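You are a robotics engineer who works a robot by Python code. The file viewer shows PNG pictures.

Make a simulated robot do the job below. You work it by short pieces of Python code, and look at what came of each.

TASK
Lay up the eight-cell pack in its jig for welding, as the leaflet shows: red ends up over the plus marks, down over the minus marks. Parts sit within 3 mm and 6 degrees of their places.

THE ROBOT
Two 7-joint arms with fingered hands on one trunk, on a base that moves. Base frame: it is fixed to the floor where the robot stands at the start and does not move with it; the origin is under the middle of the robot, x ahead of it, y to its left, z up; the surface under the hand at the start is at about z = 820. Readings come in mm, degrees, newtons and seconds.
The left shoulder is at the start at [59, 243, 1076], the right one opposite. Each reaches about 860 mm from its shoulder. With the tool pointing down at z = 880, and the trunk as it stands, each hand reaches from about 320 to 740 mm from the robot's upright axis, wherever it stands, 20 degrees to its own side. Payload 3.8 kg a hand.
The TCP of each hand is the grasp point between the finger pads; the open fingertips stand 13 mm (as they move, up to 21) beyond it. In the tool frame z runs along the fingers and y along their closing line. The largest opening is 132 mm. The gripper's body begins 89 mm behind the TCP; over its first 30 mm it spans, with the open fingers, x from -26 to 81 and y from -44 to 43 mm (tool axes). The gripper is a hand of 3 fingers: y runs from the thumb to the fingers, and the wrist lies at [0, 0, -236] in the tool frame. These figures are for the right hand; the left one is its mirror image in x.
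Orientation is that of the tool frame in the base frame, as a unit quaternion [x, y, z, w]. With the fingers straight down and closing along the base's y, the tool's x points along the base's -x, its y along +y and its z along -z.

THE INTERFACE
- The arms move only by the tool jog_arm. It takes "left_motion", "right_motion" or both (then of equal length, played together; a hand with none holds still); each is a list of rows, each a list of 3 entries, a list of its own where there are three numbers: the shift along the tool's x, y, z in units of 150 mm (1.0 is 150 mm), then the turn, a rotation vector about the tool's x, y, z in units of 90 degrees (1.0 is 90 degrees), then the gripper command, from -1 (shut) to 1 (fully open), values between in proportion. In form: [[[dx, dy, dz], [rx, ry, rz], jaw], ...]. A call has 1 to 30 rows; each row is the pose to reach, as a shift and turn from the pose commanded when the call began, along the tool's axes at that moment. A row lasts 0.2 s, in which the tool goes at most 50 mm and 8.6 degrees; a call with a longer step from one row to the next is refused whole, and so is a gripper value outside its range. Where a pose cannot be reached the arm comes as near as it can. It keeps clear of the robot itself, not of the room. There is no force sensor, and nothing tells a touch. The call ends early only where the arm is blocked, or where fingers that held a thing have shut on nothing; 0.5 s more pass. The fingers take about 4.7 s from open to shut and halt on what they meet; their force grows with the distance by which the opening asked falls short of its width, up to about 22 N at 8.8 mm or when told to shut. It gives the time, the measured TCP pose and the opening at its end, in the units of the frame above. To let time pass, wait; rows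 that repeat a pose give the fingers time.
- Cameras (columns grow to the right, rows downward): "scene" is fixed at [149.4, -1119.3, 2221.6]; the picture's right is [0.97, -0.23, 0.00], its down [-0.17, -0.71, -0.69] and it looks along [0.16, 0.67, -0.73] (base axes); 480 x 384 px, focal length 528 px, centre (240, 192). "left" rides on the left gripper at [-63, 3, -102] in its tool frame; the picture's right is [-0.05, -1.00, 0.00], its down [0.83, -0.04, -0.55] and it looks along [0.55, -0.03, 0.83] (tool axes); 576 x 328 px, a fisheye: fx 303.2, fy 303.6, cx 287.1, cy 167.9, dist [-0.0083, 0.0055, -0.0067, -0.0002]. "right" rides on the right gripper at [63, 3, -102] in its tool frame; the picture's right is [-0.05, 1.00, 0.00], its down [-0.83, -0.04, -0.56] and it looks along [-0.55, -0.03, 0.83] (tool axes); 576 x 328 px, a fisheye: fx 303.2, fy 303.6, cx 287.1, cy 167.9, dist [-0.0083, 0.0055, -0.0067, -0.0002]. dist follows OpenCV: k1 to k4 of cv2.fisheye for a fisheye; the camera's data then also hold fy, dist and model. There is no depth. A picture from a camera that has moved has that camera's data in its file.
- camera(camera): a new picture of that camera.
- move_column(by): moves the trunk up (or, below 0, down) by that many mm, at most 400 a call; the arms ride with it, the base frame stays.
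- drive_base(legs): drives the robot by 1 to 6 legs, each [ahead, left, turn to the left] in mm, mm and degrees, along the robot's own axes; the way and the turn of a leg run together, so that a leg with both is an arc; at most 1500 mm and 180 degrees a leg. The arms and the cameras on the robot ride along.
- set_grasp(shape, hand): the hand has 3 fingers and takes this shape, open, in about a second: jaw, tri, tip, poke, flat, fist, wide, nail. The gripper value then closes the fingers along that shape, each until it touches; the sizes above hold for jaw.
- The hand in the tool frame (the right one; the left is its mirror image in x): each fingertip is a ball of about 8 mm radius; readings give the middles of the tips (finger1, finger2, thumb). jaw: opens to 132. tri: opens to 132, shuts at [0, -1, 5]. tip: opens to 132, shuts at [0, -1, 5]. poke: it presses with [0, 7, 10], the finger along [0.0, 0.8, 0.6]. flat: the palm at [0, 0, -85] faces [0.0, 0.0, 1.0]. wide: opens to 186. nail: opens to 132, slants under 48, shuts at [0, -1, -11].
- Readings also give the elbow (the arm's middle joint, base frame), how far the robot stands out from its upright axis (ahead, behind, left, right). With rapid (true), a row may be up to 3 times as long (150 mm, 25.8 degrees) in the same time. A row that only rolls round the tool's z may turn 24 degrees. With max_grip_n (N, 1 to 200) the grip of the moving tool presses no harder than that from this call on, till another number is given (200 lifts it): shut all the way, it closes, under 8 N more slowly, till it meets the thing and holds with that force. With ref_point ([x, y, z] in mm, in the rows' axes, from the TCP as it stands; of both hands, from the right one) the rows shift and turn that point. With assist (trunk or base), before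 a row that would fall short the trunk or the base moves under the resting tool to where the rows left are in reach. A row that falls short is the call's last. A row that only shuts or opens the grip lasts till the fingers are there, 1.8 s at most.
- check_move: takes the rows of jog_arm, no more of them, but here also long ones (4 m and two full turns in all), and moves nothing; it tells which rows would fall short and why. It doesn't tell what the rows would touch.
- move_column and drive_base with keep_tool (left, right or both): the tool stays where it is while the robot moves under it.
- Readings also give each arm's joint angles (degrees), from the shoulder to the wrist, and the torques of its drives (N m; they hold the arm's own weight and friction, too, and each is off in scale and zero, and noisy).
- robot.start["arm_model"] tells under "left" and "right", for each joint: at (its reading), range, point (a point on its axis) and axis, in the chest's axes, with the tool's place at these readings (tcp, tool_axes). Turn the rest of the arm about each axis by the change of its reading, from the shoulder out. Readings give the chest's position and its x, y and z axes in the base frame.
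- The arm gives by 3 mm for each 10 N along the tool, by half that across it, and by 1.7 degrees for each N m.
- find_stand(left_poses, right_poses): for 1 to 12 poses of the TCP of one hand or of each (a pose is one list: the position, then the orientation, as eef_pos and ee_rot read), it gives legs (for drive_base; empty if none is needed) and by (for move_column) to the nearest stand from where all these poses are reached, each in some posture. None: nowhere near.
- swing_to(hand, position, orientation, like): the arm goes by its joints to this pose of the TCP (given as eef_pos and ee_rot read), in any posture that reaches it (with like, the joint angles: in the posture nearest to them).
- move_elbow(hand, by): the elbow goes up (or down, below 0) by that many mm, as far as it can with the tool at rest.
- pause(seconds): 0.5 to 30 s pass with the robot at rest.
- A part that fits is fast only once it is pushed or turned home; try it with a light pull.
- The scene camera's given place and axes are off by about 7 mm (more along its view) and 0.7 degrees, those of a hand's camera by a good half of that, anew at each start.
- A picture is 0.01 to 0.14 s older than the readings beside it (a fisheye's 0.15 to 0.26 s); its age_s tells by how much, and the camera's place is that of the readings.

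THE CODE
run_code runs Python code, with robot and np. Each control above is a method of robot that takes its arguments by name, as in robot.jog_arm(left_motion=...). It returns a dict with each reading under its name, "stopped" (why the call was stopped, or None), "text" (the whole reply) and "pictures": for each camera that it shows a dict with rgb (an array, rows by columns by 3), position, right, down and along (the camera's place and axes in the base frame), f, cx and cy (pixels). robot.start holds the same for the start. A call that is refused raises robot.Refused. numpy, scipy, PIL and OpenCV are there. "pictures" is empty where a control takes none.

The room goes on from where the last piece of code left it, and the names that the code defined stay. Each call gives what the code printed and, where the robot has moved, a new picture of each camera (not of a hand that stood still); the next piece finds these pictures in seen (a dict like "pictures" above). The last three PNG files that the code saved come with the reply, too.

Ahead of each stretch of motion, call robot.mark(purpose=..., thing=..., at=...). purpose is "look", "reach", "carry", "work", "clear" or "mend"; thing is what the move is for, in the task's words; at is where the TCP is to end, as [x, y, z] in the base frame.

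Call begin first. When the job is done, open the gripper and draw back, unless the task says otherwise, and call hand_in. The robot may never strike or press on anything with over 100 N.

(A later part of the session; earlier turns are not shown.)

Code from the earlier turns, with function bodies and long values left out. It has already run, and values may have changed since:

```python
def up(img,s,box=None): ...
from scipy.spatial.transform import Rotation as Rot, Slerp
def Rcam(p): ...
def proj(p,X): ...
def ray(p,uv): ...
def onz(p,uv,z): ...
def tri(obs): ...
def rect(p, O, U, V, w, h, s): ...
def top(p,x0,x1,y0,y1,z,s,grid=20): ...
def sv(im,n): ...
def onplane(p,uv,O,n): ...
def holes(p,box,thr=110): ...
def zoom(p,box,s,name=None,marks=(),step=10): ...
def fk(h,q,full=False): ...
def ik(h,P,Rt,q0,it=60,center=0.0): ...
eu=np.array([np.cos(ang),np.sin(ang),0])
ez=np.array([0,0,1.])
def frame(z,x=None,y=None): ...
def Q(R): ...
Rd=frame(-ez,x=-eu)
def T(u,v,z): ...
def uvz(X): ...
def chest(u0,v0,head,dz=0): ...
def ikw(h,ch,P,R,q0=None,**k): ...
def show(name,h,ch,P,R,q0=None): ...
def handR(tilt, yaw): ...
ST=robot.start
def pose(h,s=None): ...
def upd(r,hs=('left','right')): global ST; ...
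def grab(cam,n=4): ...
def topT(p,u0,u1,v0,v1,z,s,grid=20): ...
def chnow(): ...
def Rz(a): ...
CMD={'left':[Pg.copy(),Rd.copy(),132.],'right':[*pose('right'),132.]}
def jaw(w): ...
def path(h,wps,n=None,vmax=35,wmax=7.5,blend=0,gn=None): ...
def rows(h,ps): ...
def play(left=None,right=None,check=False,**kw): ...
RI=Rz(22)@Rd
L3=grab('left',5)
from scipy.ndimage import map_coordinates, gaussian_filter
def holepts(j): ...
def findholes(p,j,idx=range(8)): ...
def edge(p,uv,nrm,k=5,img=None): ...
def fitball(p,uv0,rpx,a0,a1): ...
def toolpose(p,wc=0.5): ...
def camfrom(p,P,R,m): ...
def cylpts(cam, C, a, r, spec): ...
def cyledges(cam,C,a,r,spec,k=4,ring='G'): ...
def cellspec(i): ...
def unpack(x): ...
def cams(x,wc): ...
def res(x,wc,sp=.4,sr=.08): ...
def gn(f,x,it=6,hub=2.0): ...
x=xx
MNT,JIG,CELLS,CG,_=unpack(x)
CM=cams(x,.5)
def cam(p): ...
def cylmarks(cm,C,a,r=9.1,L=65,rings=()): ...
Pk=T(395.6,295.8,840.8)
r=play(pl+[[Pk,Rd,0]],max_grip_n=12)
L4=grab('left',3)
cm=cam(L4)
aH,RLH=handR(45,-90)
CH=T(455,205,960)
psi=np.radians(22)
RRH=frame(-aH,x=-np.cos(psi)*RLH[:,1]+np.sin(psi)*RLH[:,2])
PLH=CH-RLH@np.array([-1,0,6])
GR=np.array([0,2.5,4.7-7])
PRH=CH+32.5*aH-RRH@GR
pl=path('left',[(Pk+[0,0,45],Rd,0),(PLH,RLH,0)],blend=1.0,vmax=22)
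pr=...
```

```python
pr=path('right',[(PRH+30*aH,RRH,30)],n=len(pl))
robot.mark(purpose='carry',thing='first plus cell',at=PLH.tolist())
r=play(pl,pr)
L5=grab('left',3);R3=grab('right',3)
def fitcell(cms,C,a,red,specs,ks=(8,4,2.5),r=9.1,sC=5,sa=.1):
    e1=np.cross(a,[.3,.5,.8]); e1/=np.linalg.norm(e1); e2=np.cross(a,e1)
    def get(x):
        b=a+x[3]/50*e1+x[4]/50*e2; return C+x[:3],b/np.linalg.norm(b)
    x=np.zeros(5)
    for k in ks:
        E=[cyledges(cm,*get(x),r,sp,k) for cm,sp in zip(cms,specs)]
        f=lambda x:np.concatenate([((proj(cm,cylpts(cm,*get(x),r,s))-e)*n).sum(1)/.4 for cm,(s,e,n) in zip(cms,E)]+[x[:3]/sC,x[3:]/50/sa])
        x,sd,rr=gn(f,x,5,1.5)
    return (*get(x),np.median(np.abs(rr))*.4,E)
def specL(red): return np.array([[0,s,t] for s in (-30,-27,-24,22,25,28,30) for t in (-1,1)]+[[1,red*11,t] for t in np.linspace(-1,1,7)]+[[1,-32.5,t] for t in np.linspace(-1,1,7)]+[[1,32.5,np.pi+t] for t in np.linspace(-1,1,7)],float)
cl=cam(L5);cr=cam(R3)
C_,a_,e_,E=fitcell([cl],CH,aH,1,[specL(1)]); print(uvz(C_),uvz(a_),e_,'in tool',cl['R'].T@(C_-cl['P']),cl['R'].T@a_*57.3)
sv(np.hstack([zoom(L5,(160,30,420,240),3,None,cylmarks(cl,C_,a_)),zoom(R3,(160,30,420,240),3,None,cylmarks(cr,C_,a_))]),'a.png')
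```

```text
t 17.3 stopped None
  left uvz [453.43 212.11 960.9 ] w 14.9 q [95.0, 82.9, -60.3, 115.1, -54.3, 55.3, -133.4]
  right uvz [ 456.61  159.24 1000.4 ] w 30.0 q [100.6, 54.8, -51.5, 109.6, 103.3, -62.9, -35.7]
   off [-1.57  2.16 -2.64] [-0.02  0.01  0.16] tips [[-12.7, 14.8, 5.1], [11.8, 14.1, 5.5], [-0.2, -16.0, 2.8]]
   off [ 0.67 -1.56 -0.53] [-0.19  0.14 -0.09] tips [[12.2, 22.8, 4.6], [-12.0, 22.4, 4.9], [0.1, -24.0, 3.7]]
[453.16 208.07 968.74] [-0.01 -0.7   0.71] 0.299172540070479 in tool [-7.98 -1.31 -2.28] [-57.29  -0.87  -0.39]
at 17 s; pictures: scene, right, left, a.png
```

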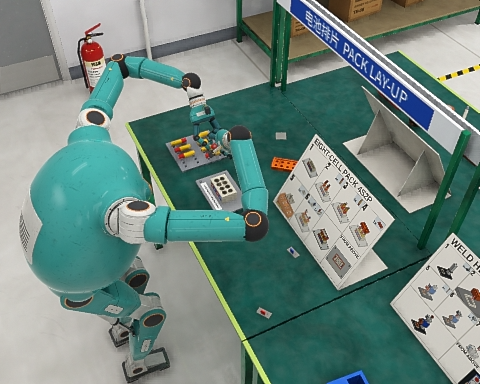

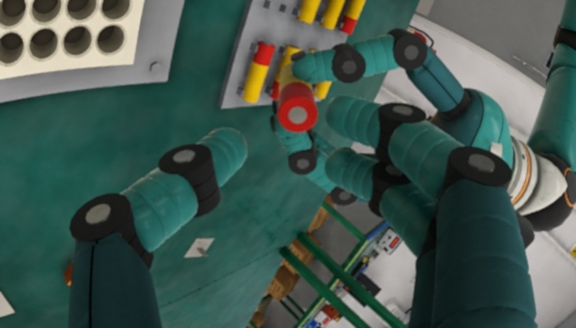

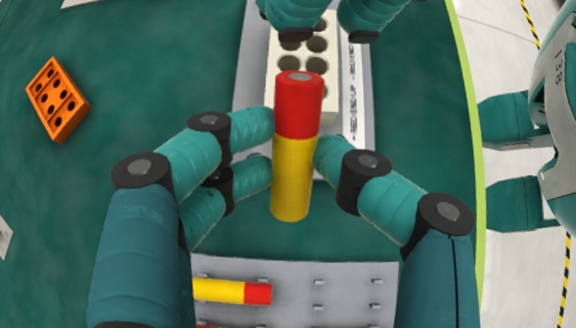

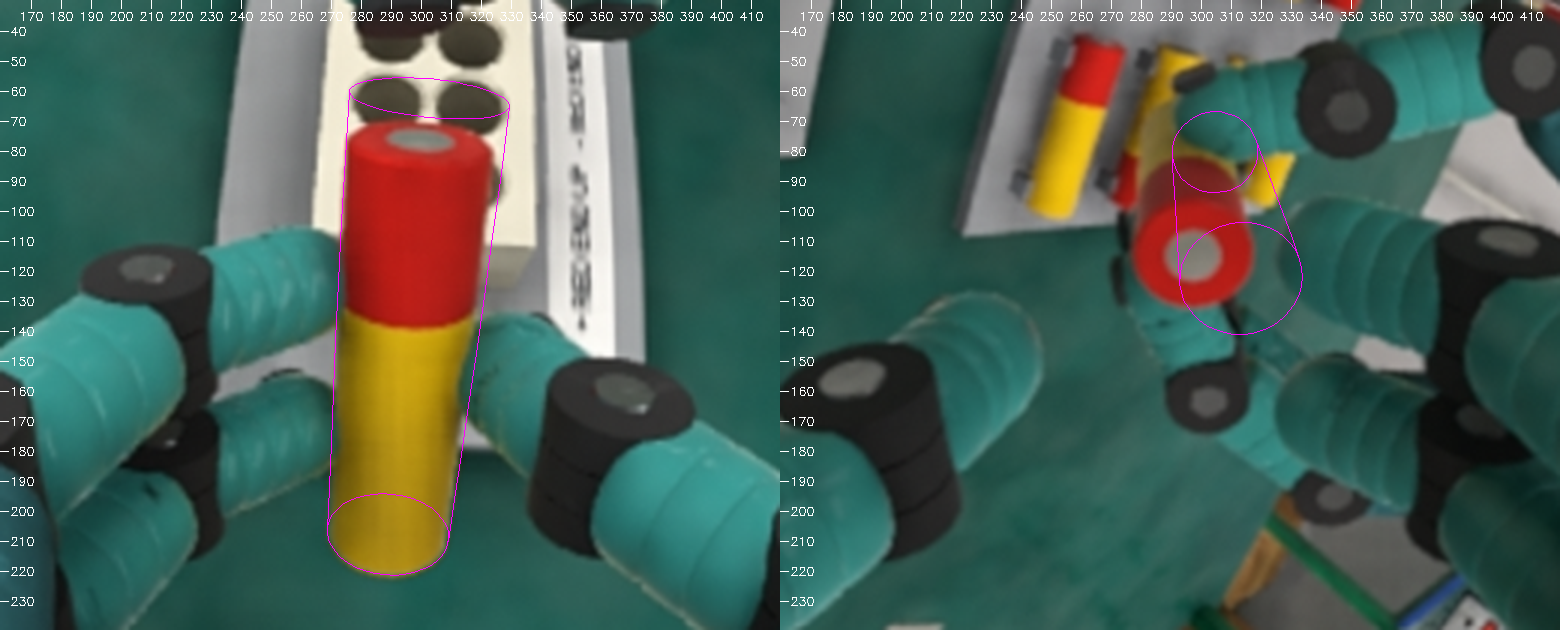

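```python
def sedge(img,uv,n,k):
    t=np.arange(-k,k+.01,.1); tt=np.arange(-k-2,k+2.01,.1); pts=uv[:,None,:]+tt[None,:,None]*n[:,None,:]
    v=map_coordinates(img,[pts[...,1],pts[...,0]],order=3,mode='nearest')
    g=-gaussian_filter(v,(0,6),order=(0,1))[:,20:20+len(t)]; i=g.argmax(1)
    return uv+t[i][:,None]*n,g.max(1)*10
def cyledges(cam,C,a,r,spec,k=4):
    X=cylpts(cam,C,a,r,spec); uv=proj(cam,X); s2=spec.copy(); s2[spec[:,0]==0,1]+=.1; s2[spec[:,0]==1,2]+=.01
    t=proj(cam,cylpts(cam,C,a,r,s2))-uv; t/=np.linalg.norm(t,axis=1)[:,None]; n=np.c_[-t[:,1],t[:,0]]
    bd=(spec[:,0]==1)&(np.abs(spec[:,1])<20)
    ref=uv-proj(cam,C+spec[:,1:2]*a)
    ref[bd]=(proj(cam,X+np.sign(spec[:,1:2])*a)-uv)[bd]
    n*=np.sign((n*ref).sum(1))[:,None]
    im=cam['rgb'].astype(float)
    e,g=sedge(im[...,0]-im[...,2],uv,n,k); e2,g2=sedge(im[...,1],uv,n,k); e[bd]=e2[bd]; g[bd]=g2[bd]
    ok=(g>12)&(uv[:,0]>4)&(uv[:,0]<571)&(uv[:,1]>4)&(uv[:,1]<323)&(np.linalg.norm(e-uv,axis=1)<k-.3)
    return spec[ok],e[ok],n[ok]
specTop=np.array([[1,32.5,np.pi+t] for t in np.linspace(-1.6,1.6,13)])
def intool(c,C,a): return c['R'].T@(C-c['P']),c['R'].T@a*57.3
C_,a_,e_,E=fitcell([cl],cl['P']+cl['R']@[0,0,6],-cl['R'][:,0],1,[specL(1)]); print(uvz(C_),uvz(a_),e_,'in left',intool(cl,C_,a_),'top in right',intool(cr,C_+32.5*a_,a_))
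sv(np.hstack([zoom(L5,(220,30,380,240),4,None,cylmarks(cl,C_,a_)),zoom(R3,(220,30,380,240),4,None,cylmarks(cr,C_,a_))]),'a.png')
C2,a2,e_,E=fitcell([cr],C_,a_,1,[specTop],sC=1,sa=.001); print(uvz(C2),e_,'top in right',intool(cr,C2+32.5*a2,a2))
```

```text
[453.04 208.22 957.99] [-0.   -0.7   0.72] 0.18721073500686133 in left (array([-0.27, -1.44,  5.22]), array([-57.29,  -0.32,  -0.97])) top in right (array([ 1.44,  5.19, 32.3 ]), array([ -0.08,   0.74, -57.3 ]))
[454.04 207.63 959.05] 0.10865128281939701 top in right (array([ 0.39,  5.12, 31.13]), array([ -0.08,   0.74, -57.3 ]))
at 17 s; pictures: a.png
```

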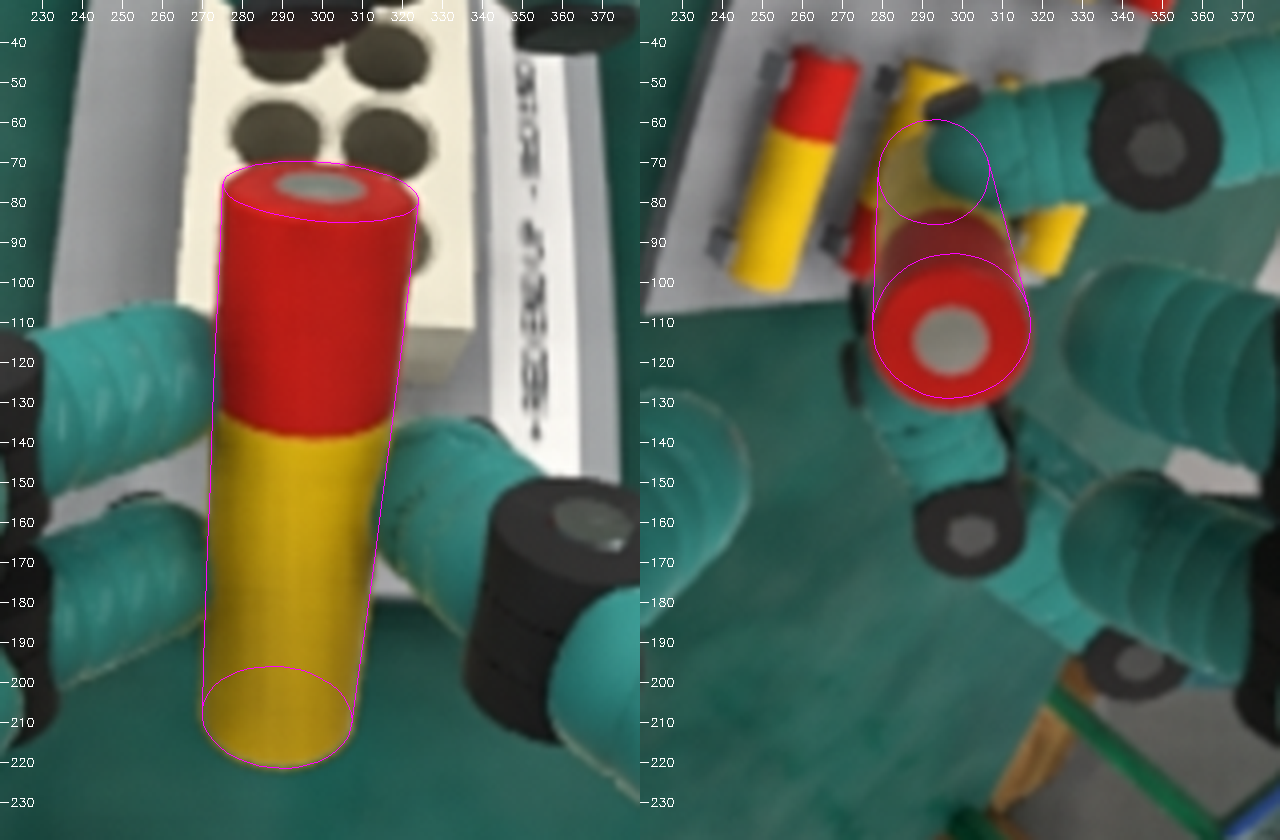

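```python
def rel(h,d,rot=(0,0,0)):
    P,R,w=CMD[h]; return P+R@np.array(d,float),R@Rot.from_rotvec(rot,degrees=True).as_matrix()
P_,R_=rel('right',[0.4,2.6,33.6],[0.5,0,0])
robot.mark(purpose='reach',thing='first plus cell',at=P_.tolist())
r=play(None,path('right',[(P_,R_,22)],n=4))
L6=grab('left',3);R4=grab('right',3);cl=cam(L6);cr=cam(R4)
C_,a_,e_,E=fitcell([cl],cl['P']+cl['R']@[0,-1,5.5],-cl['R'][:,0],1,[specL(1)]); print(uvz(C_),uvz(a_),e_,'in left',intool(cl,C_,a_),'top in right',intool(cr,C_+32.5*a_,a_))
C2,a2,e_,E=fitcell([cr],C_,a_,1,[specTop],sC=1,sa=.001); print(uvz(C2),e_,'top in right',intool(cr,C2+32.5*a2,a2))
sv(np.hstack([zoom(L6,(200,0,400,240),4,None,cylmarks(cl,C_,a_)),zoom(R4,(200,0,400,240),4,None,cylmarks(cr,C2,a2))]),'a.png')
```

```text
t 18.6 stopped None
  right uvz [453.24 184.65 978.3 ] w 21.7 q [101.1, 51.4, -55.3, 109.3, 98.9, -59.8, -33.5]
   off [-1.35 -1.5  -0.47] [ 0.05 -0.04  0.15] tips [[12.1, 17.9, 4.6], [-12.5, 17.8, 4.9], [0.0, -18.4, 3.5]]
[453.81 208.26 961.22] [ 0.   -0.68  0.73] 0.11168600948063936 in left (array([-1.58, -1.23,  3.28]), array([-57.25,  -0.01,  -2.31])) top in right (array([-2.95,  4.56, -3.87]), array([ -1.01,   1.48, -57.27]))
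[452.98 207.38 959.14] 0.11102888773337338 top in right (array([-1.4 ,  2.94, -3.  ]), array([ -1.01,   1.47, -57.27]))
at 19 s; pictures: scene, right, a.png
```

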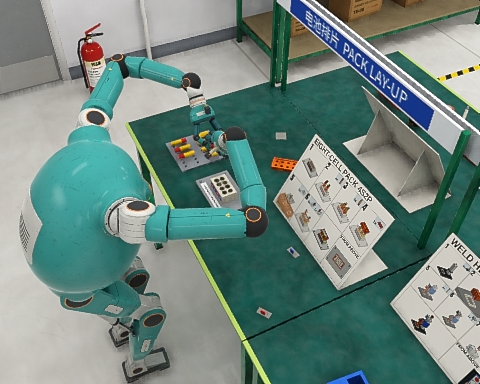

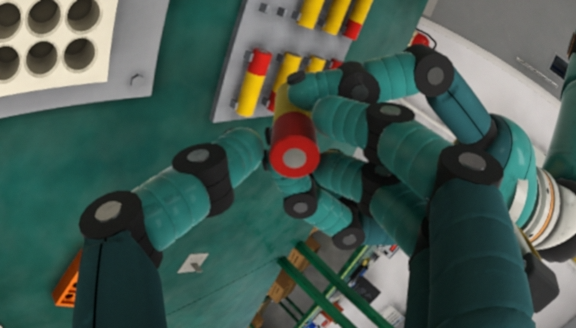

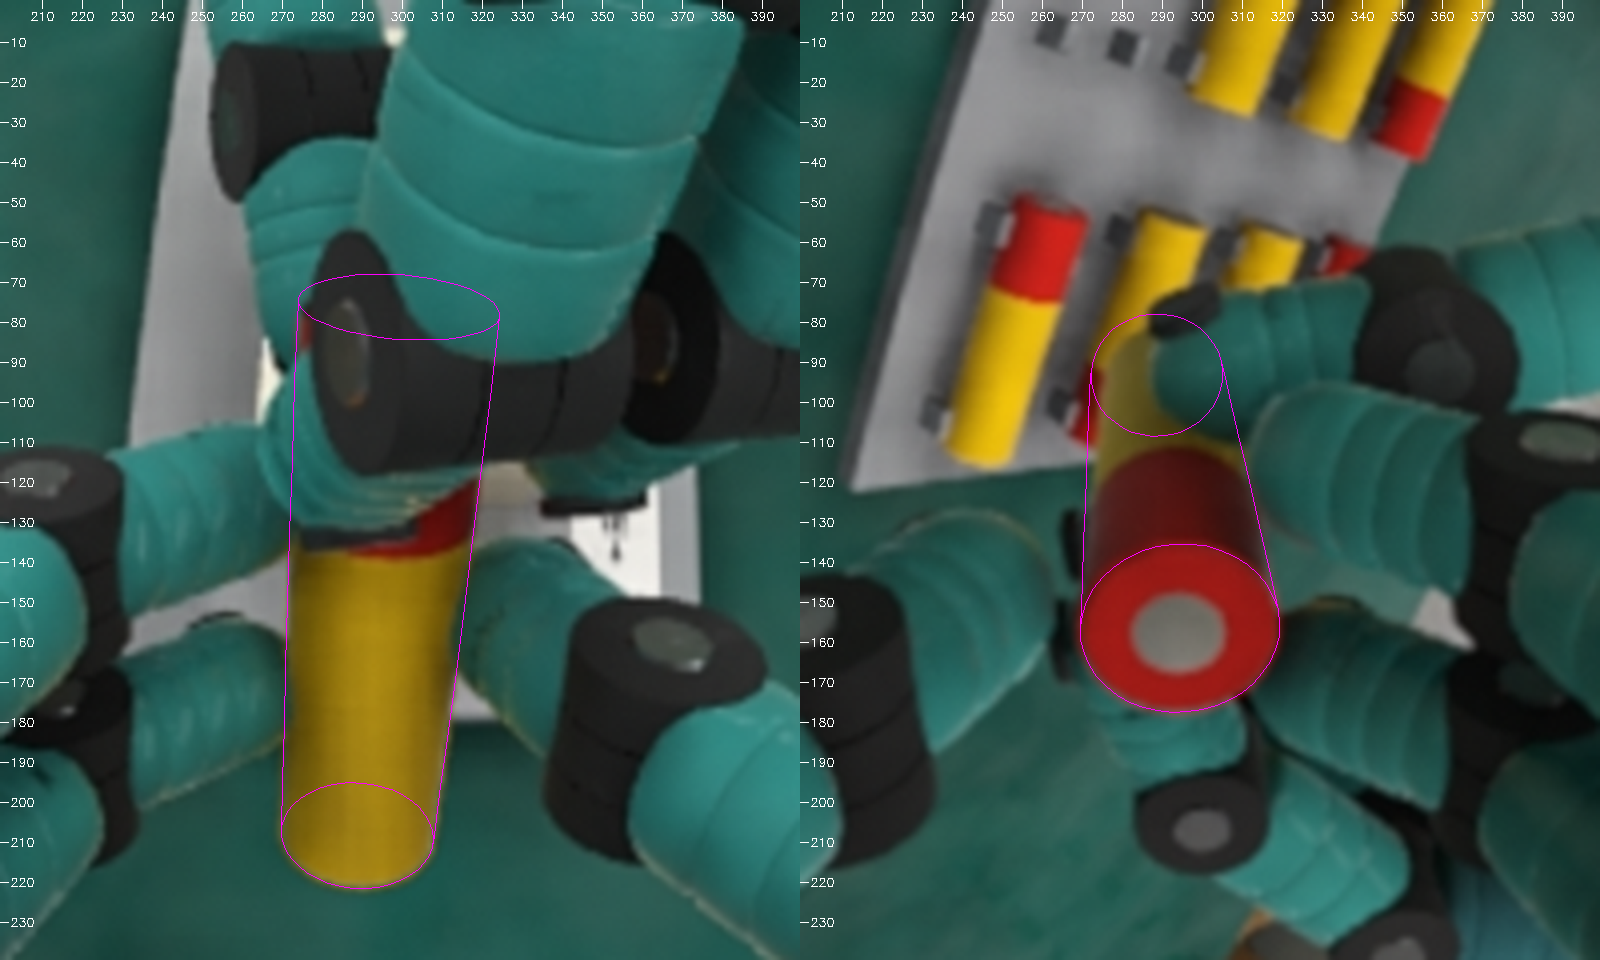

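```python
P_,R_=rel('right',[-1.5,0.2,0])
r=play(None,[[P_,R_,22],[P_,R_,0]],max_grip_n=14)
R5=grab('right',3);cr=cam(R5)
def specR(red,full=True): 
    s=[[1,32.5,np.pi+t] for t in np.linspace(-1.6,1.6,13)]+[[1,red*11,t] for t in np.linspace(-1,1,9)]
    if full: s+=[[0,s_,t] for s_ in (-30,-25,-20,-15,-6) for t in (-1,1)]+[[1,-32.5,t] for t in np.linspace(-1.3,1.3,13)]
    return np.array(s,float)
C2,a2,e_,E=fitcell([cr],C2,a2,1,[specR(1,False)],sC=1); print(uvz(C2),e_,'top in right',intool(cr,C2+32.5*a2,a2))
zoom(R5,(200,40,400,240),4,'a.png',cylmarks(cr,C2,a2));
```

```text
t 20.1 stopped None
  right uvz [455.38 185.9  977.3 ] w 9.4 q [101.2, 51.2, -55.3, 108.9, 99.0, -59.9, -33.6]
   off [-0.53 -0.78 -2.  ] [ 0.03 -0.09 -0.02] tips [[12.3, 12.8, 5.7], [-11.9, 12.8, 5.3], [0.4, -12.5, 4.4]]
[453.63 207.81 959.47] 0.09166637663142396 top in right (array([-0.35,  3.17, -3.34]), array([ -0.79,   0.93, -57.29]))
at 20 s; pictures: scene, right, a.png
```

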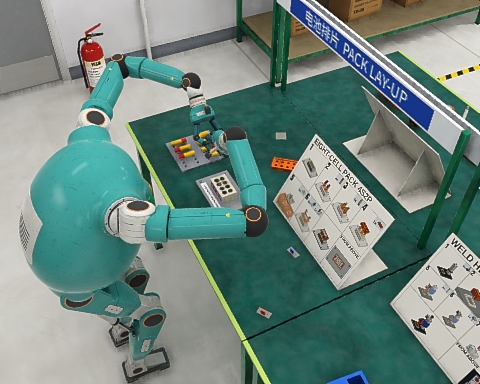

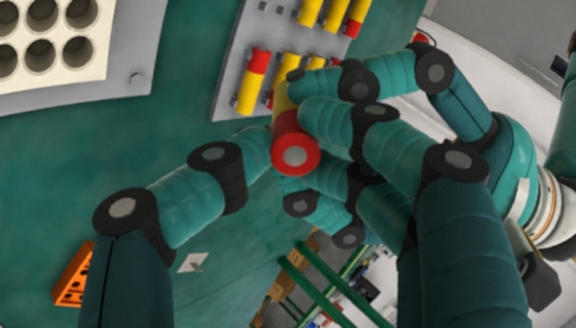

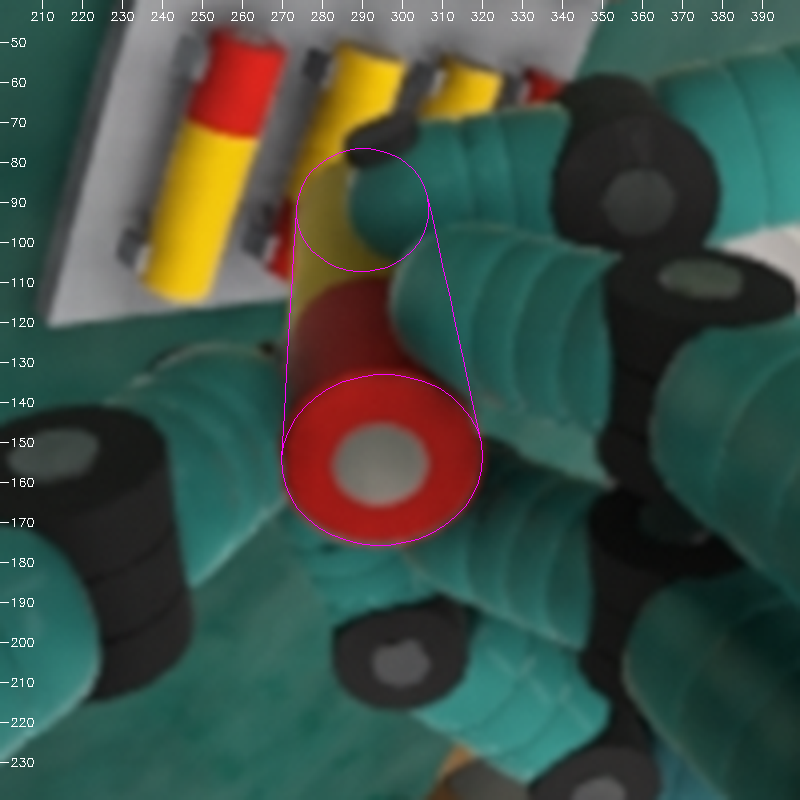

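```python
HOL=holepts(JIG); print(uvz(HOL))
HO_R=[CMD['right'][0].copy(),CMD['right'][1].copy()]
robot.mark(purpose='clear',thing='first plus cell',at=(PLH-45*RLH[:,2]).tolist())
CMD['left'][2]=27
r=play([[PLH,RLH,27]]+path('left',[(PLH-45*RLH[:,2],RLH,27)],n=4))
R6=grab('right',3);cr=cam(R6);L7=grab('left',3);cl=cam(L7)
C2,a2,e_,E=fitcell([cr],C2,a2,1,[specR(1)],sC=1); print(uvz(C2),e_,'top in right',intool(cr,C2+32.5*a2,a2),'bottom',intool(cr,C2-32.5*a2,a2)[0])
sv(np.hstack([zoom(L7,(200,0,400,240),4,None,cylmarks(cl,C2,a2)),zoom(R6,(200,0,400,240),4,None,cylmarks(cr,C2,a2))]),'a.png')
```

```text
[[456.56 130.99 861.57]
 [456.44 108.37 861.57]
 [456.33  85.75 861.57]
 [456.22  63.13 861.57]
 [433.94 131.11 861.57]
 [433.82 108.49 861.57]
 [433.71  85.87 861.57]
 [433.6   63.25 861.57]]
t 22.4 stopped None
  left uvz [452.3  241.83 993.4 ] w 26.6 q [95.0, 87.5, -56.8, 113.3, -48.7, 60.6, -137.0]
   off [-2.7   0.06 -1.96] [-0.02  0.01  0.16] tips [[-12.1, 20.9, 5.2], [11.4, 20.4, 5.4], [0.3, -21.3, 4.3]]
[454.42 207.48 958.3 ] 0.17741433382156174 top in right (array([-0.95,  3.5 , -2.46]), array([ -1.16,   3.65, -57.17])) bottom [ 0.36 -0.65 62.4 ]
at 22 s; pictures: scene, left, a.png
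```

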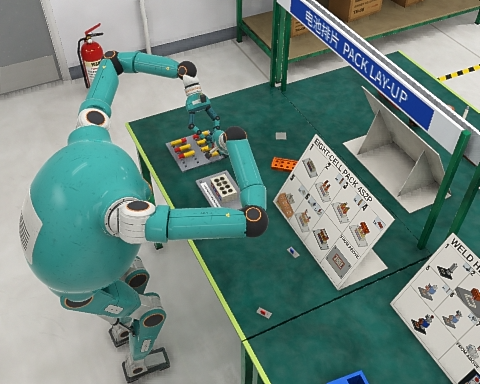

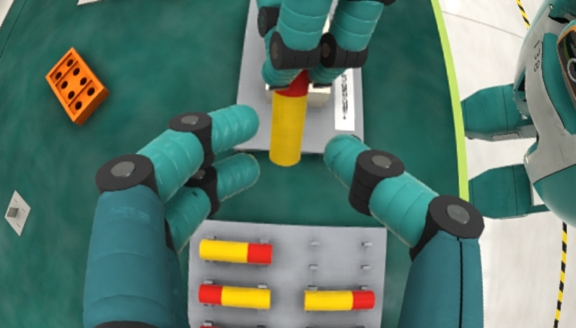

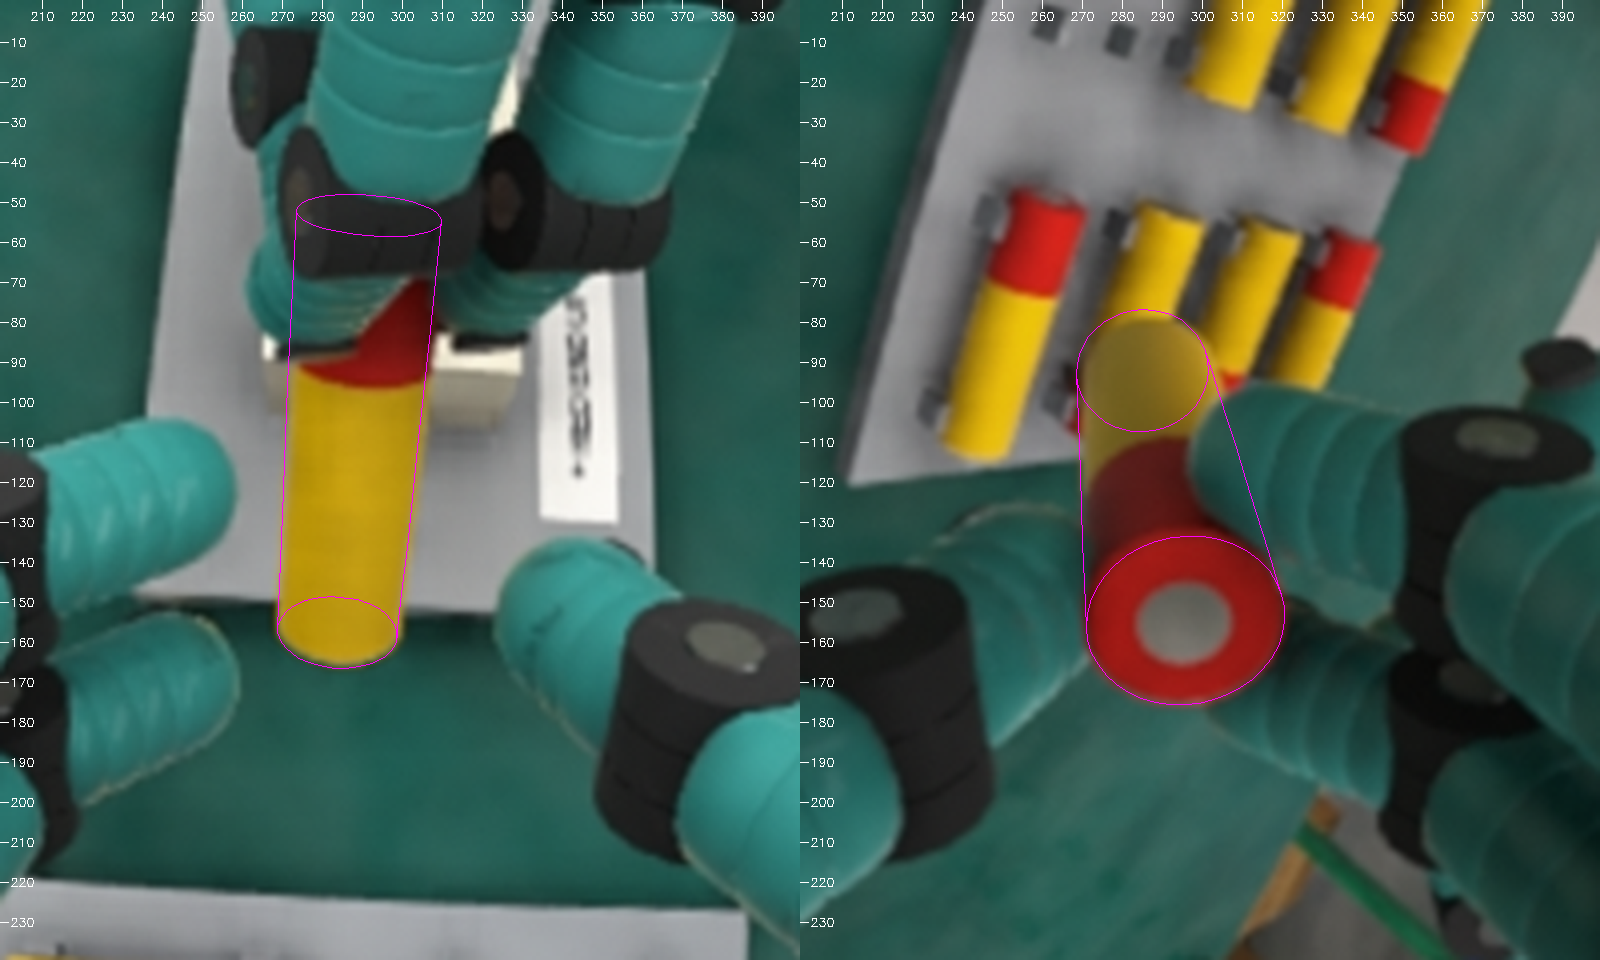

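```python
def align(R,a_t):
    a=R@a_t; ax=np.cross(a,ez); return Rot.from_rotvec(ax/np.linalg.norm(ax)*np.arcsin(np.linalg.norm(ax))).as_matrix()@R
at=cr['R'].T@a2; bt=cr['R'].T@(C2-32.5*a2-cr['P'])
Rg=align(RI,at); Pg=HOL[2]+[0,0,10]-Rg@bt
robot.mark(purpose='carry',thing='first plus cell',at=Pg.tolist())
pr=path('right',[(Pg+[0,0,30],Rg,0),(Pg,Rg,0)],blend=1,vmax=22)
r=play(None,pr)
R7=grab('right',4);cr=cam(R7);L8=grab('left',4);cl=cam(L8)
a2=cr['R']@at; C2=cr['P']+cr['R']@bt+32.5*a2
C2,a2,e_,E=fitcell([cr],C2,a2,1,[specR(1)],sC=1); print(uvz(C2-32.5*a2),uvz(a2)*57.3,e_,'top in right',intool(cr,C2+32.5*a2,a2),'bottom',intool(cr,C2-32.5*a2,a2)[0])
def circ(c,C,r): 
    t=np.linspace(0,2*np.pi,41); return proj(c,C+r*np.c_[np.cos(t),np.sin(t),0*t])
sv(np.hstack([zoom(L8,(220,0,360,140),6,None,cylmarks(cl,C2,a2)+[circ(cl,h,9.5) for h in HOL]),zoom(R7,(220,40,360,180),6,None,cylmarks(cr,C2,a2)+[circ(cr,h,9.5) for h in HOL])]),'a.png')
```

```text
t 24.5 stopped None
  right uvz [456.72  81.62 932.3 ] w 9.3 q [115.7, 48.1, -69.6, 102.9, 99.5, -91.1, -30.5]
   off [-0.02 -0.71 -1.58] [ 0.05  0.14 -0.32] tips [[12.3, 12.8, 5.7], [-12.2, 12.0, 5.2], [-0.3, -13.2, 4.0]]
[455.67  86.59 871.58] [-0.18 -2.05 57.26] 0.09614030031318752 top in right (array([-0.25,  2.7 , -3.2 ]), array([ -0.15,   1.83, -57.27])) bottom [-0.08  0.62 61.77]
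at 25 s; pictures: scene, right, a.png
```

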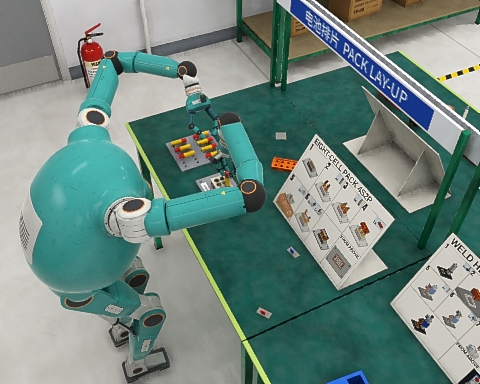

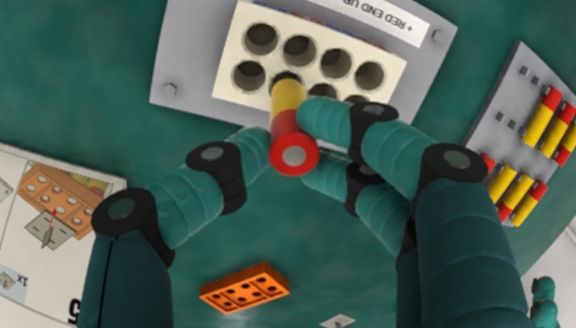

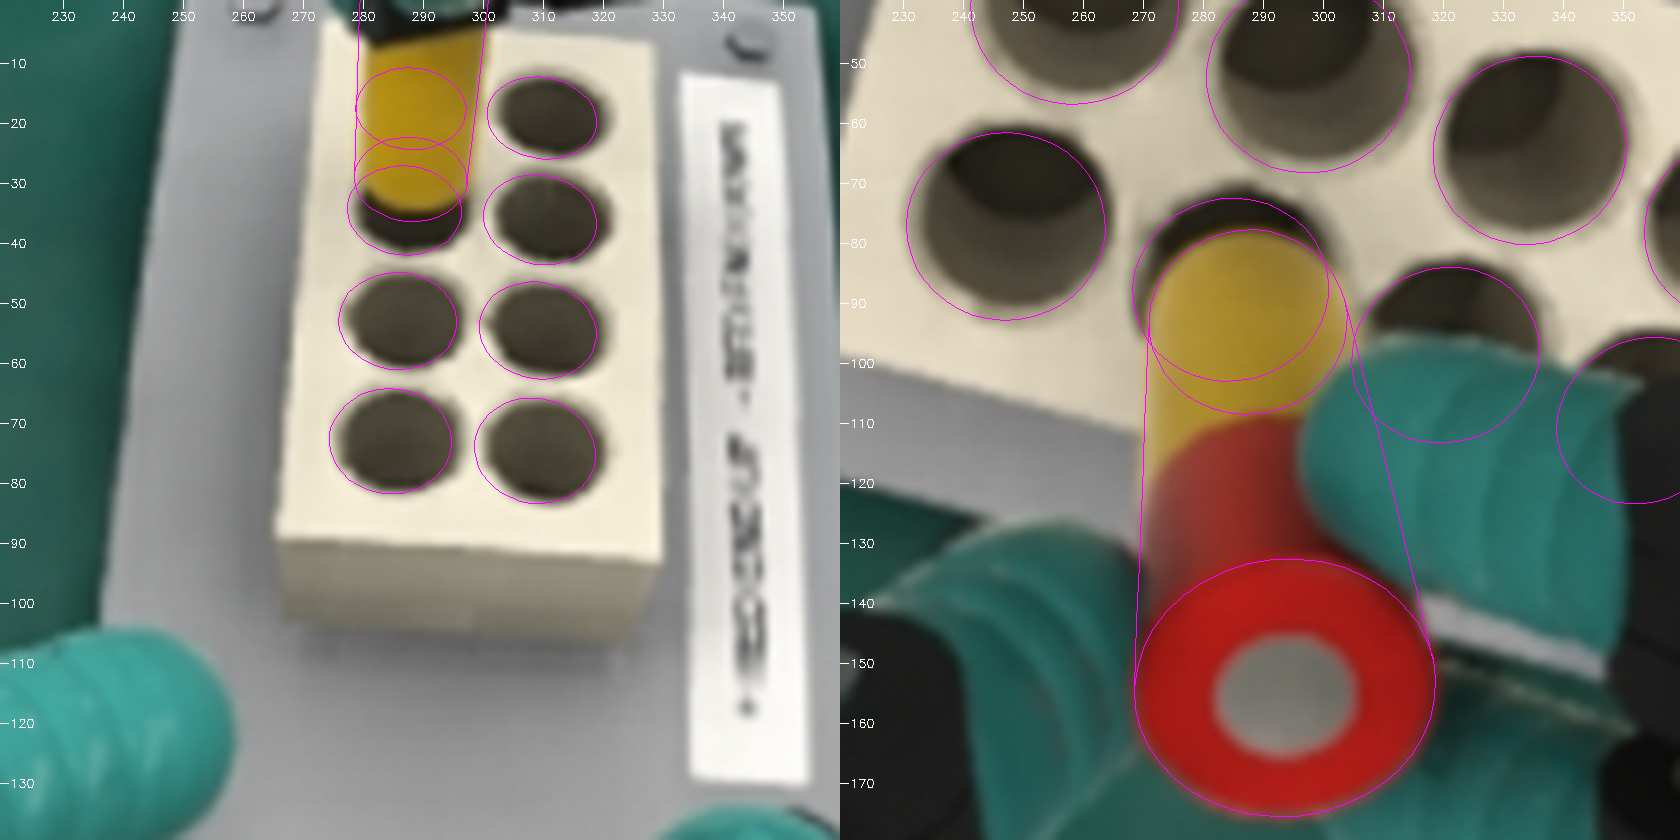

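```python
def shift(c,d):
    q=dict(c); q['position']=c['position']+d; q['P']=c['P']+d; return q
def jigfix(c,idx):
    o=findholes(c,JIG,idx); I=list(o); uv=np.array([o[i][0] for i in I])
    x,sd,rr=gn(lambda d:np.r_[(proj(shift(c,d),HOL[I])-uv).ravel()/.25,d/.7],np.zeros(3),3)
    print('  jigfix',c['h'],uvz(x),'res',np.abs(rr[:-3]).max()*.25,[round(float(o[i][1]),1) for i in I]); return shift(c,x)
crf=jigfix(cr,[3,4,5,6,7]);clf=jigfix(cl,[0,1,4,5,6,7])
C2,a2,e_,E=fitcell([crf],C2,a2,1,[specR(1)],sC=1); print('right only',uvz(C2-32.5*a2-HOL[2]),uvz(a2)*57.3,e_)
spS=np.array([[0,s_,t] for s_ in (-30,-25,-20,-15,-10,-5) for t in (-1,1)]+[[1,-32.5,t] for t in np.linspace(-1.3,1.3,13)],float)
C3,a3,e_,E=fitcell([crf,clf],C2,a2,1,[specR(1),spS],sC=2); print('both',uvz(C3-32.5*a3-HOL[2]),uvz(a3)*57.3,e_,intool(crf,C3+32.5*a3,a3))
sv(np.hstack([zoom(L8,(220,0,360,140),6,None,cylmarks(clf,C3,a3)+[circ(clf,h,9.5) for h in HOL]),zoom(R7,(230,10,398,178),5,None,cylmarks(crf,C3,a3)+[circ(crf,h,9.5) for h in HOL]+[circ(crf,h-[0,0,30],9.5) for h in HOL[3:]])]),'a.png')
```

```text
jigfix right [ 0.73 -0.63  1.8 ] res 0.26702402012494986 [19.2, 18.7, 18.9, 19.4, 19.0]
  jigfix left [ 1.67 -0.09 -0.66] res 0.3622944917853488 [19.0, 19.2, 18.8, 18.9, 19.8, 19.4]
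right only [ 0.11  0.22 11.68] [-0.14 -2.03 57.26] 0.09561845768442485
both [ 0.14  0.19 11.84] [-0.26 -2.04 57.26] 0.10850476476560914 (array([-0.24,  2.7 , -3.23]), array([ -0.09,   1.86, -57.27]))
at 25 s; pictures: a.png
```

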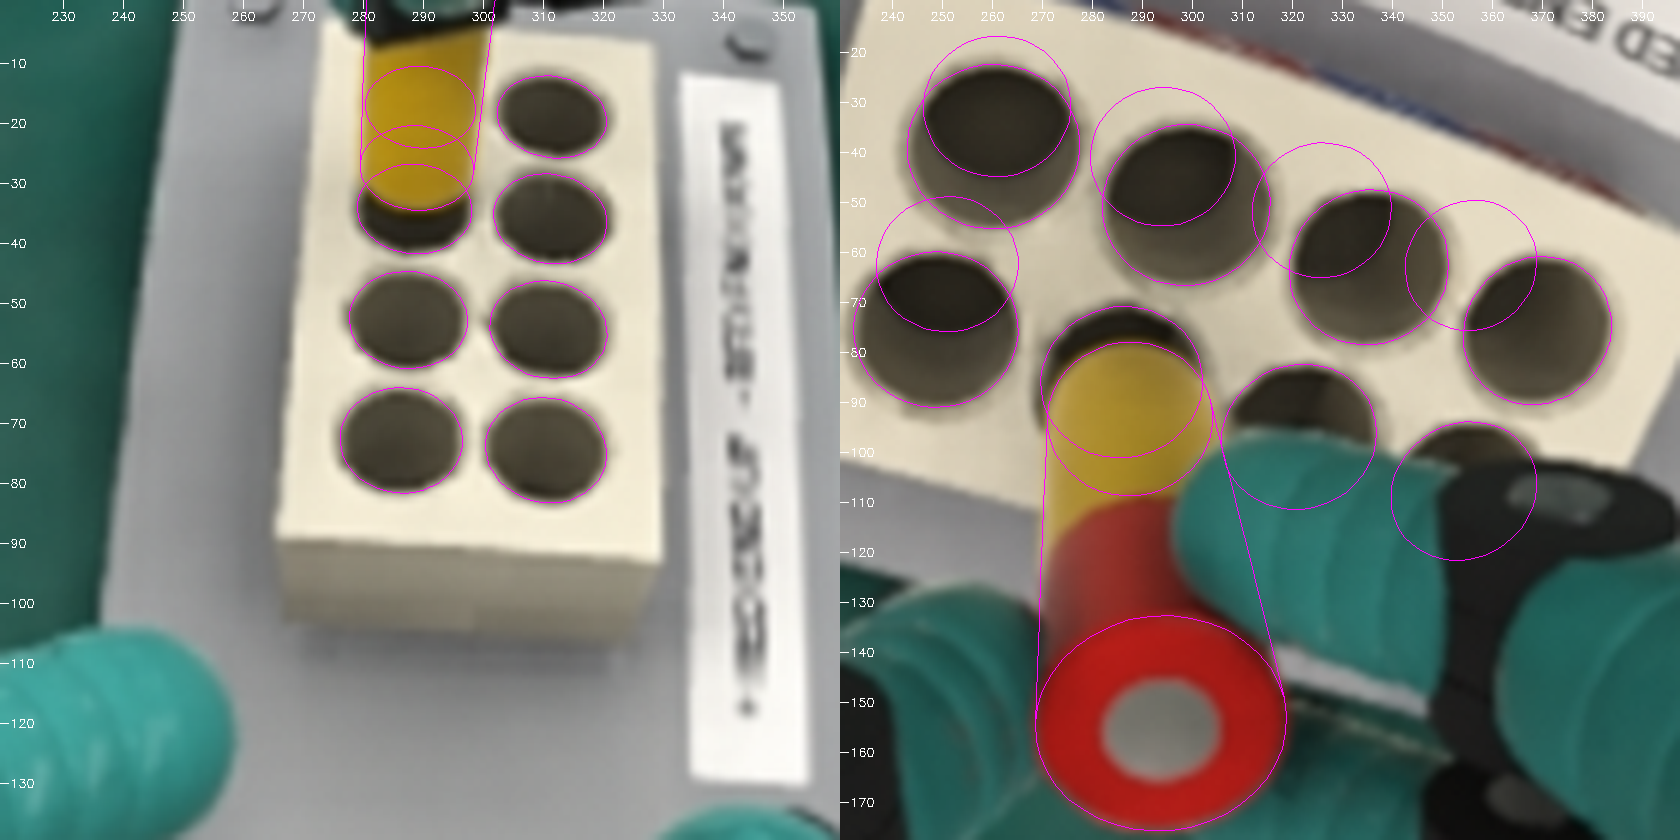

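```python
def inspath(c,C,a,hole,depths):
    P,R,w=CMD['right']; ax=np.cross(a,ez); dR=Rot.from_rotvec(ax).as_matrix()
    foot=C-32.5*a; off=foot-c['P']
    return [[P+(HOL[hole]-[0,0,d]-dR@off-c['P']),dR@R,w] for d in depths]
pr=inspath(crf,C3,a3,2,[-7,-3,0,3,7,13,19,24,27,29])
robot.mark(purpose='carry',thing='first plus cell',at=pr[-1][0].tolist())
print(ST['right_joint torques'])
r=play(None,pr); print(r['right_joint torques'])
R8=grab('right',3);cr=cam(R8);L9=grab('left',3);cl=cam(L9)
crf=jigfix(cr,[3,4,5,6,7]);clf=jigfix(cl,[0,1,4,5,6,7])
C2,a2,e_,E=fitcell([crf],HOL[2]+[0,0,3.5],ez,1,[specR(1,False)],sC=1); print('right only',uvz(C2-32.5*a2-HOL[2]),uvz(a2)*57.3,e_,intool(crf,C2+32.5*a2,a2))
sv(np.hstack([zoom(L9,(220,0,360,140),6,None,cylmarks(clf,C2,a2)),zoom(R8,(230,10,398,178),5,None,cylmarks(crf,C2,a2))]),'a.png')
```

```text
[15.7, 3.86, 7.16, -0.4, 0.11, 0.04, 0.14]
t 27.0 stopped None
  right uvz [457.11  84.61 895.9 ] w 9.4 q [113.0, 45.8, -72.2, 102.4, 95.5, -89.9, -30.0]
   off [0.23 0.27 2.74] [-0.09 -0.18 -0.09] tips [[11.9, 11.7, 4.7], [-12.2, 12.0, 5.2], [0.4, -11.7, 3.8]]
[13.98, 4.73, 5.81, -0.02, -0.36, -0.22, 0.25]
  jigfix right [-2.34 -1.77  3.9 ] res 14.263917649569592 [20.7, 32.4, 31.0, 20.2, 19.4]
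  jigfix left [ 0.77  0.63 -0.4 ] res 4.821359439933218 [19.5, 25.2, 19.2, 20.5, 32.6, 35.9]
right only [ -4.09  -0.25 -23.62] [ 2.07 -0.13 57.26] 0.11060663826167082 (array([-1.04,  2.71, -2.87]), array([ -2.18,   0.82, -57.25]))
at 27 s; pictures: scene, right, a.png
```

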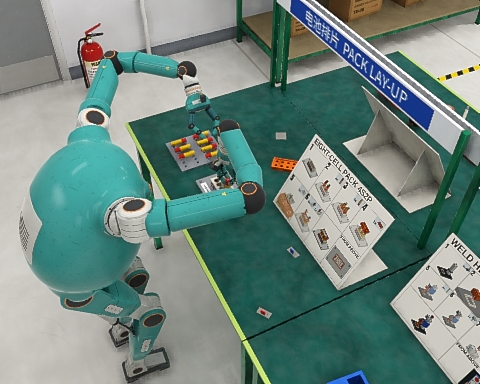

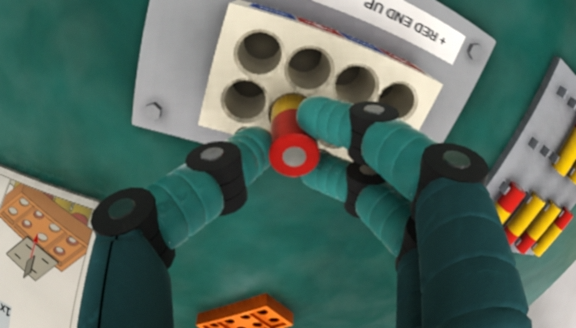

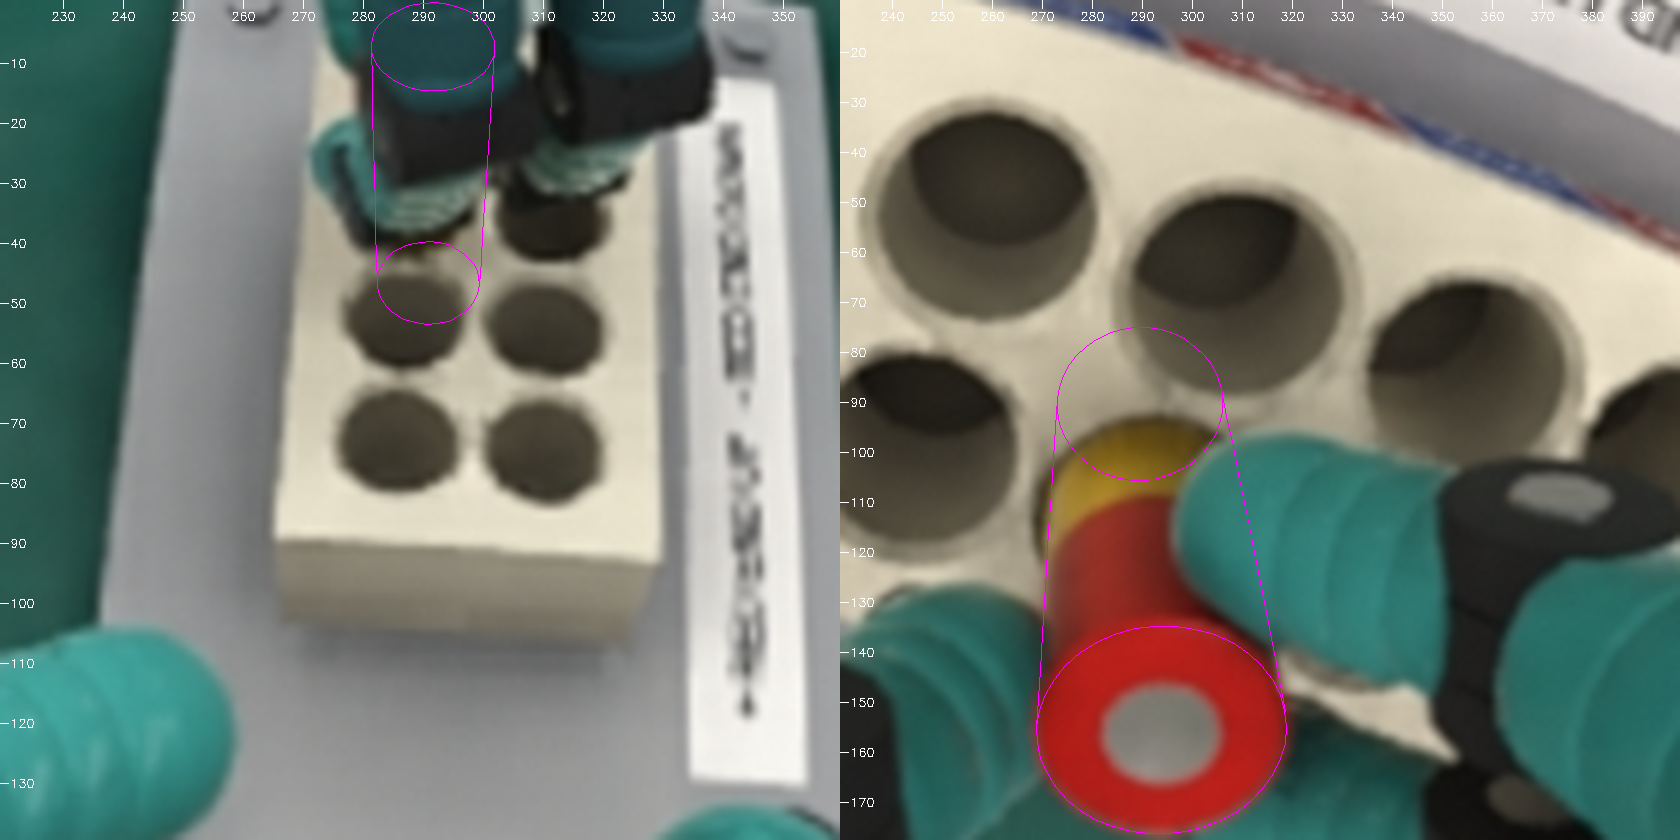

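```python
def ringedges(c,C,r,k,tt):
    X=C+r*np.c_[np.cos(tt),np.sin(tt),0*tt]; uv=proj(c,X); t=proj(c,C+r*np.c_[np.cos(tt+.01),np.sin(tt+.01),0*tt])-uv
    t/=np.linalg.norm(t,axis=1)[:,None]; n=np.c_[-t[:,1],t[:,0]]; n*=np.sign((n*(proj(c,C)-uv)).sum(1))[:,None]  # inward
    im=c['rgb'].astype(float); e,g=sedge(im[...,0],uv,n,k)
    col=lambda q:np.stack([map_coordinates(im[...,i],[q[:,1],q[:,0]],order=1,mode='nearest') for i in range(3)],1)
    return X,e,n,g,col(e+2.2*n),col(e-2.2*n),uv
def jigfix(c,idx,v=True,sp=1.0):
    x=np.zeros(4); tt=np.linspace(0,2*np.pi,24,endpoint=False); rad=np.c_[np.cos(tt),np.sin(tt),0*tt]
    for k in (5,2.5):
        E=[]
        for i in idx:
            X,e,n,g,ci,co,uv=ringedges(shift(c,x[:3]),HOL[i],9.5,k,tt)
            ok=(g>10)&(ci[:,0]>ci[:,1]-4)&(ci[:,0]-ci[:,2]<35)&(co[:,2]>90)&(co[:,0]>co[:,1])&(np.linalg.norm(e-uv,axis=1)<k-.3)&(uv[:,1]>4)&(uv[:,0]>4)&(uv[:,0]<571)
            E.append((X[ok],e[ok],n[ok],rad[ok]))
        X,e,n,rd=[np.concatenate(z) for z in zip(*E)]
        x,sd,rr=gn(lambda d:np.r_[((proj(shift(c,d[:3]),X+d[3]*rd)-e)*n).sum(1)/.6,d[:3]/sp,d[3]/.3],x,4,1.2)
    if v: print('  jigfix',c['h'],uvz(x[:3]),'r %.2f'%(9.5+x[3]),'n',len(X),'res %.2f'%(np.median(np.abs(rr))*.6),'sd',sd[:3])
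    return shift(c,x[:3])
for p in (R7,R8):
    crf=jigfix(cam(p),[3,4,5,6,7]); print(uvz(crf['P']),uvz(toolpose(p,0)[0]),uvz(toolpose(p,1)[0]))
C2,a2,e_,E=fitcell([crf],HOL[2]+[0,0,3.5],ez,1,[specR(1,False)],sC=2,sa=.02); print('right only',uvz(C2-32.5*a2-HOL[2]),uvz(a2)*57.3,e_,intool(crf,C2+32.5*a2,a2))
zoom(R8,(215,10,425,178),7,'a.png',cylmarks(crf,C2,a2)+[circ(crf,h,9.5) for h in HOL]+[circ(crf,h-[0,0,30],9.5) for h in HOL[3:]]);
```

```text
jigfix right [ 0.63 -0.91  2.42] r 9.32 n 116 res 0.10 sd [0.07 0.08 0.28]
[456.84  80.97 935.6 ] [456.72  81.62 932.3 ] [455.76  82.11 934.07]
  jigfix right [ 0.89 -1.68 -1.63] r 9.39 n 103 res 0.10 sd [0.06 0.06 0.19]
[457.85  82.63 894.42] [457.11  84.61 895.9 ] [456.85  83.99 896.21]
right only [ -0.34   0.35 -27.9 ] [ 0.72 -0.98 57.29] 0.10443845928507628 (array([ 0.07,  2.71, -4.16]), array([ -0.61,   0.53, -57.29]))
at 27 s; pictures: a.png
```

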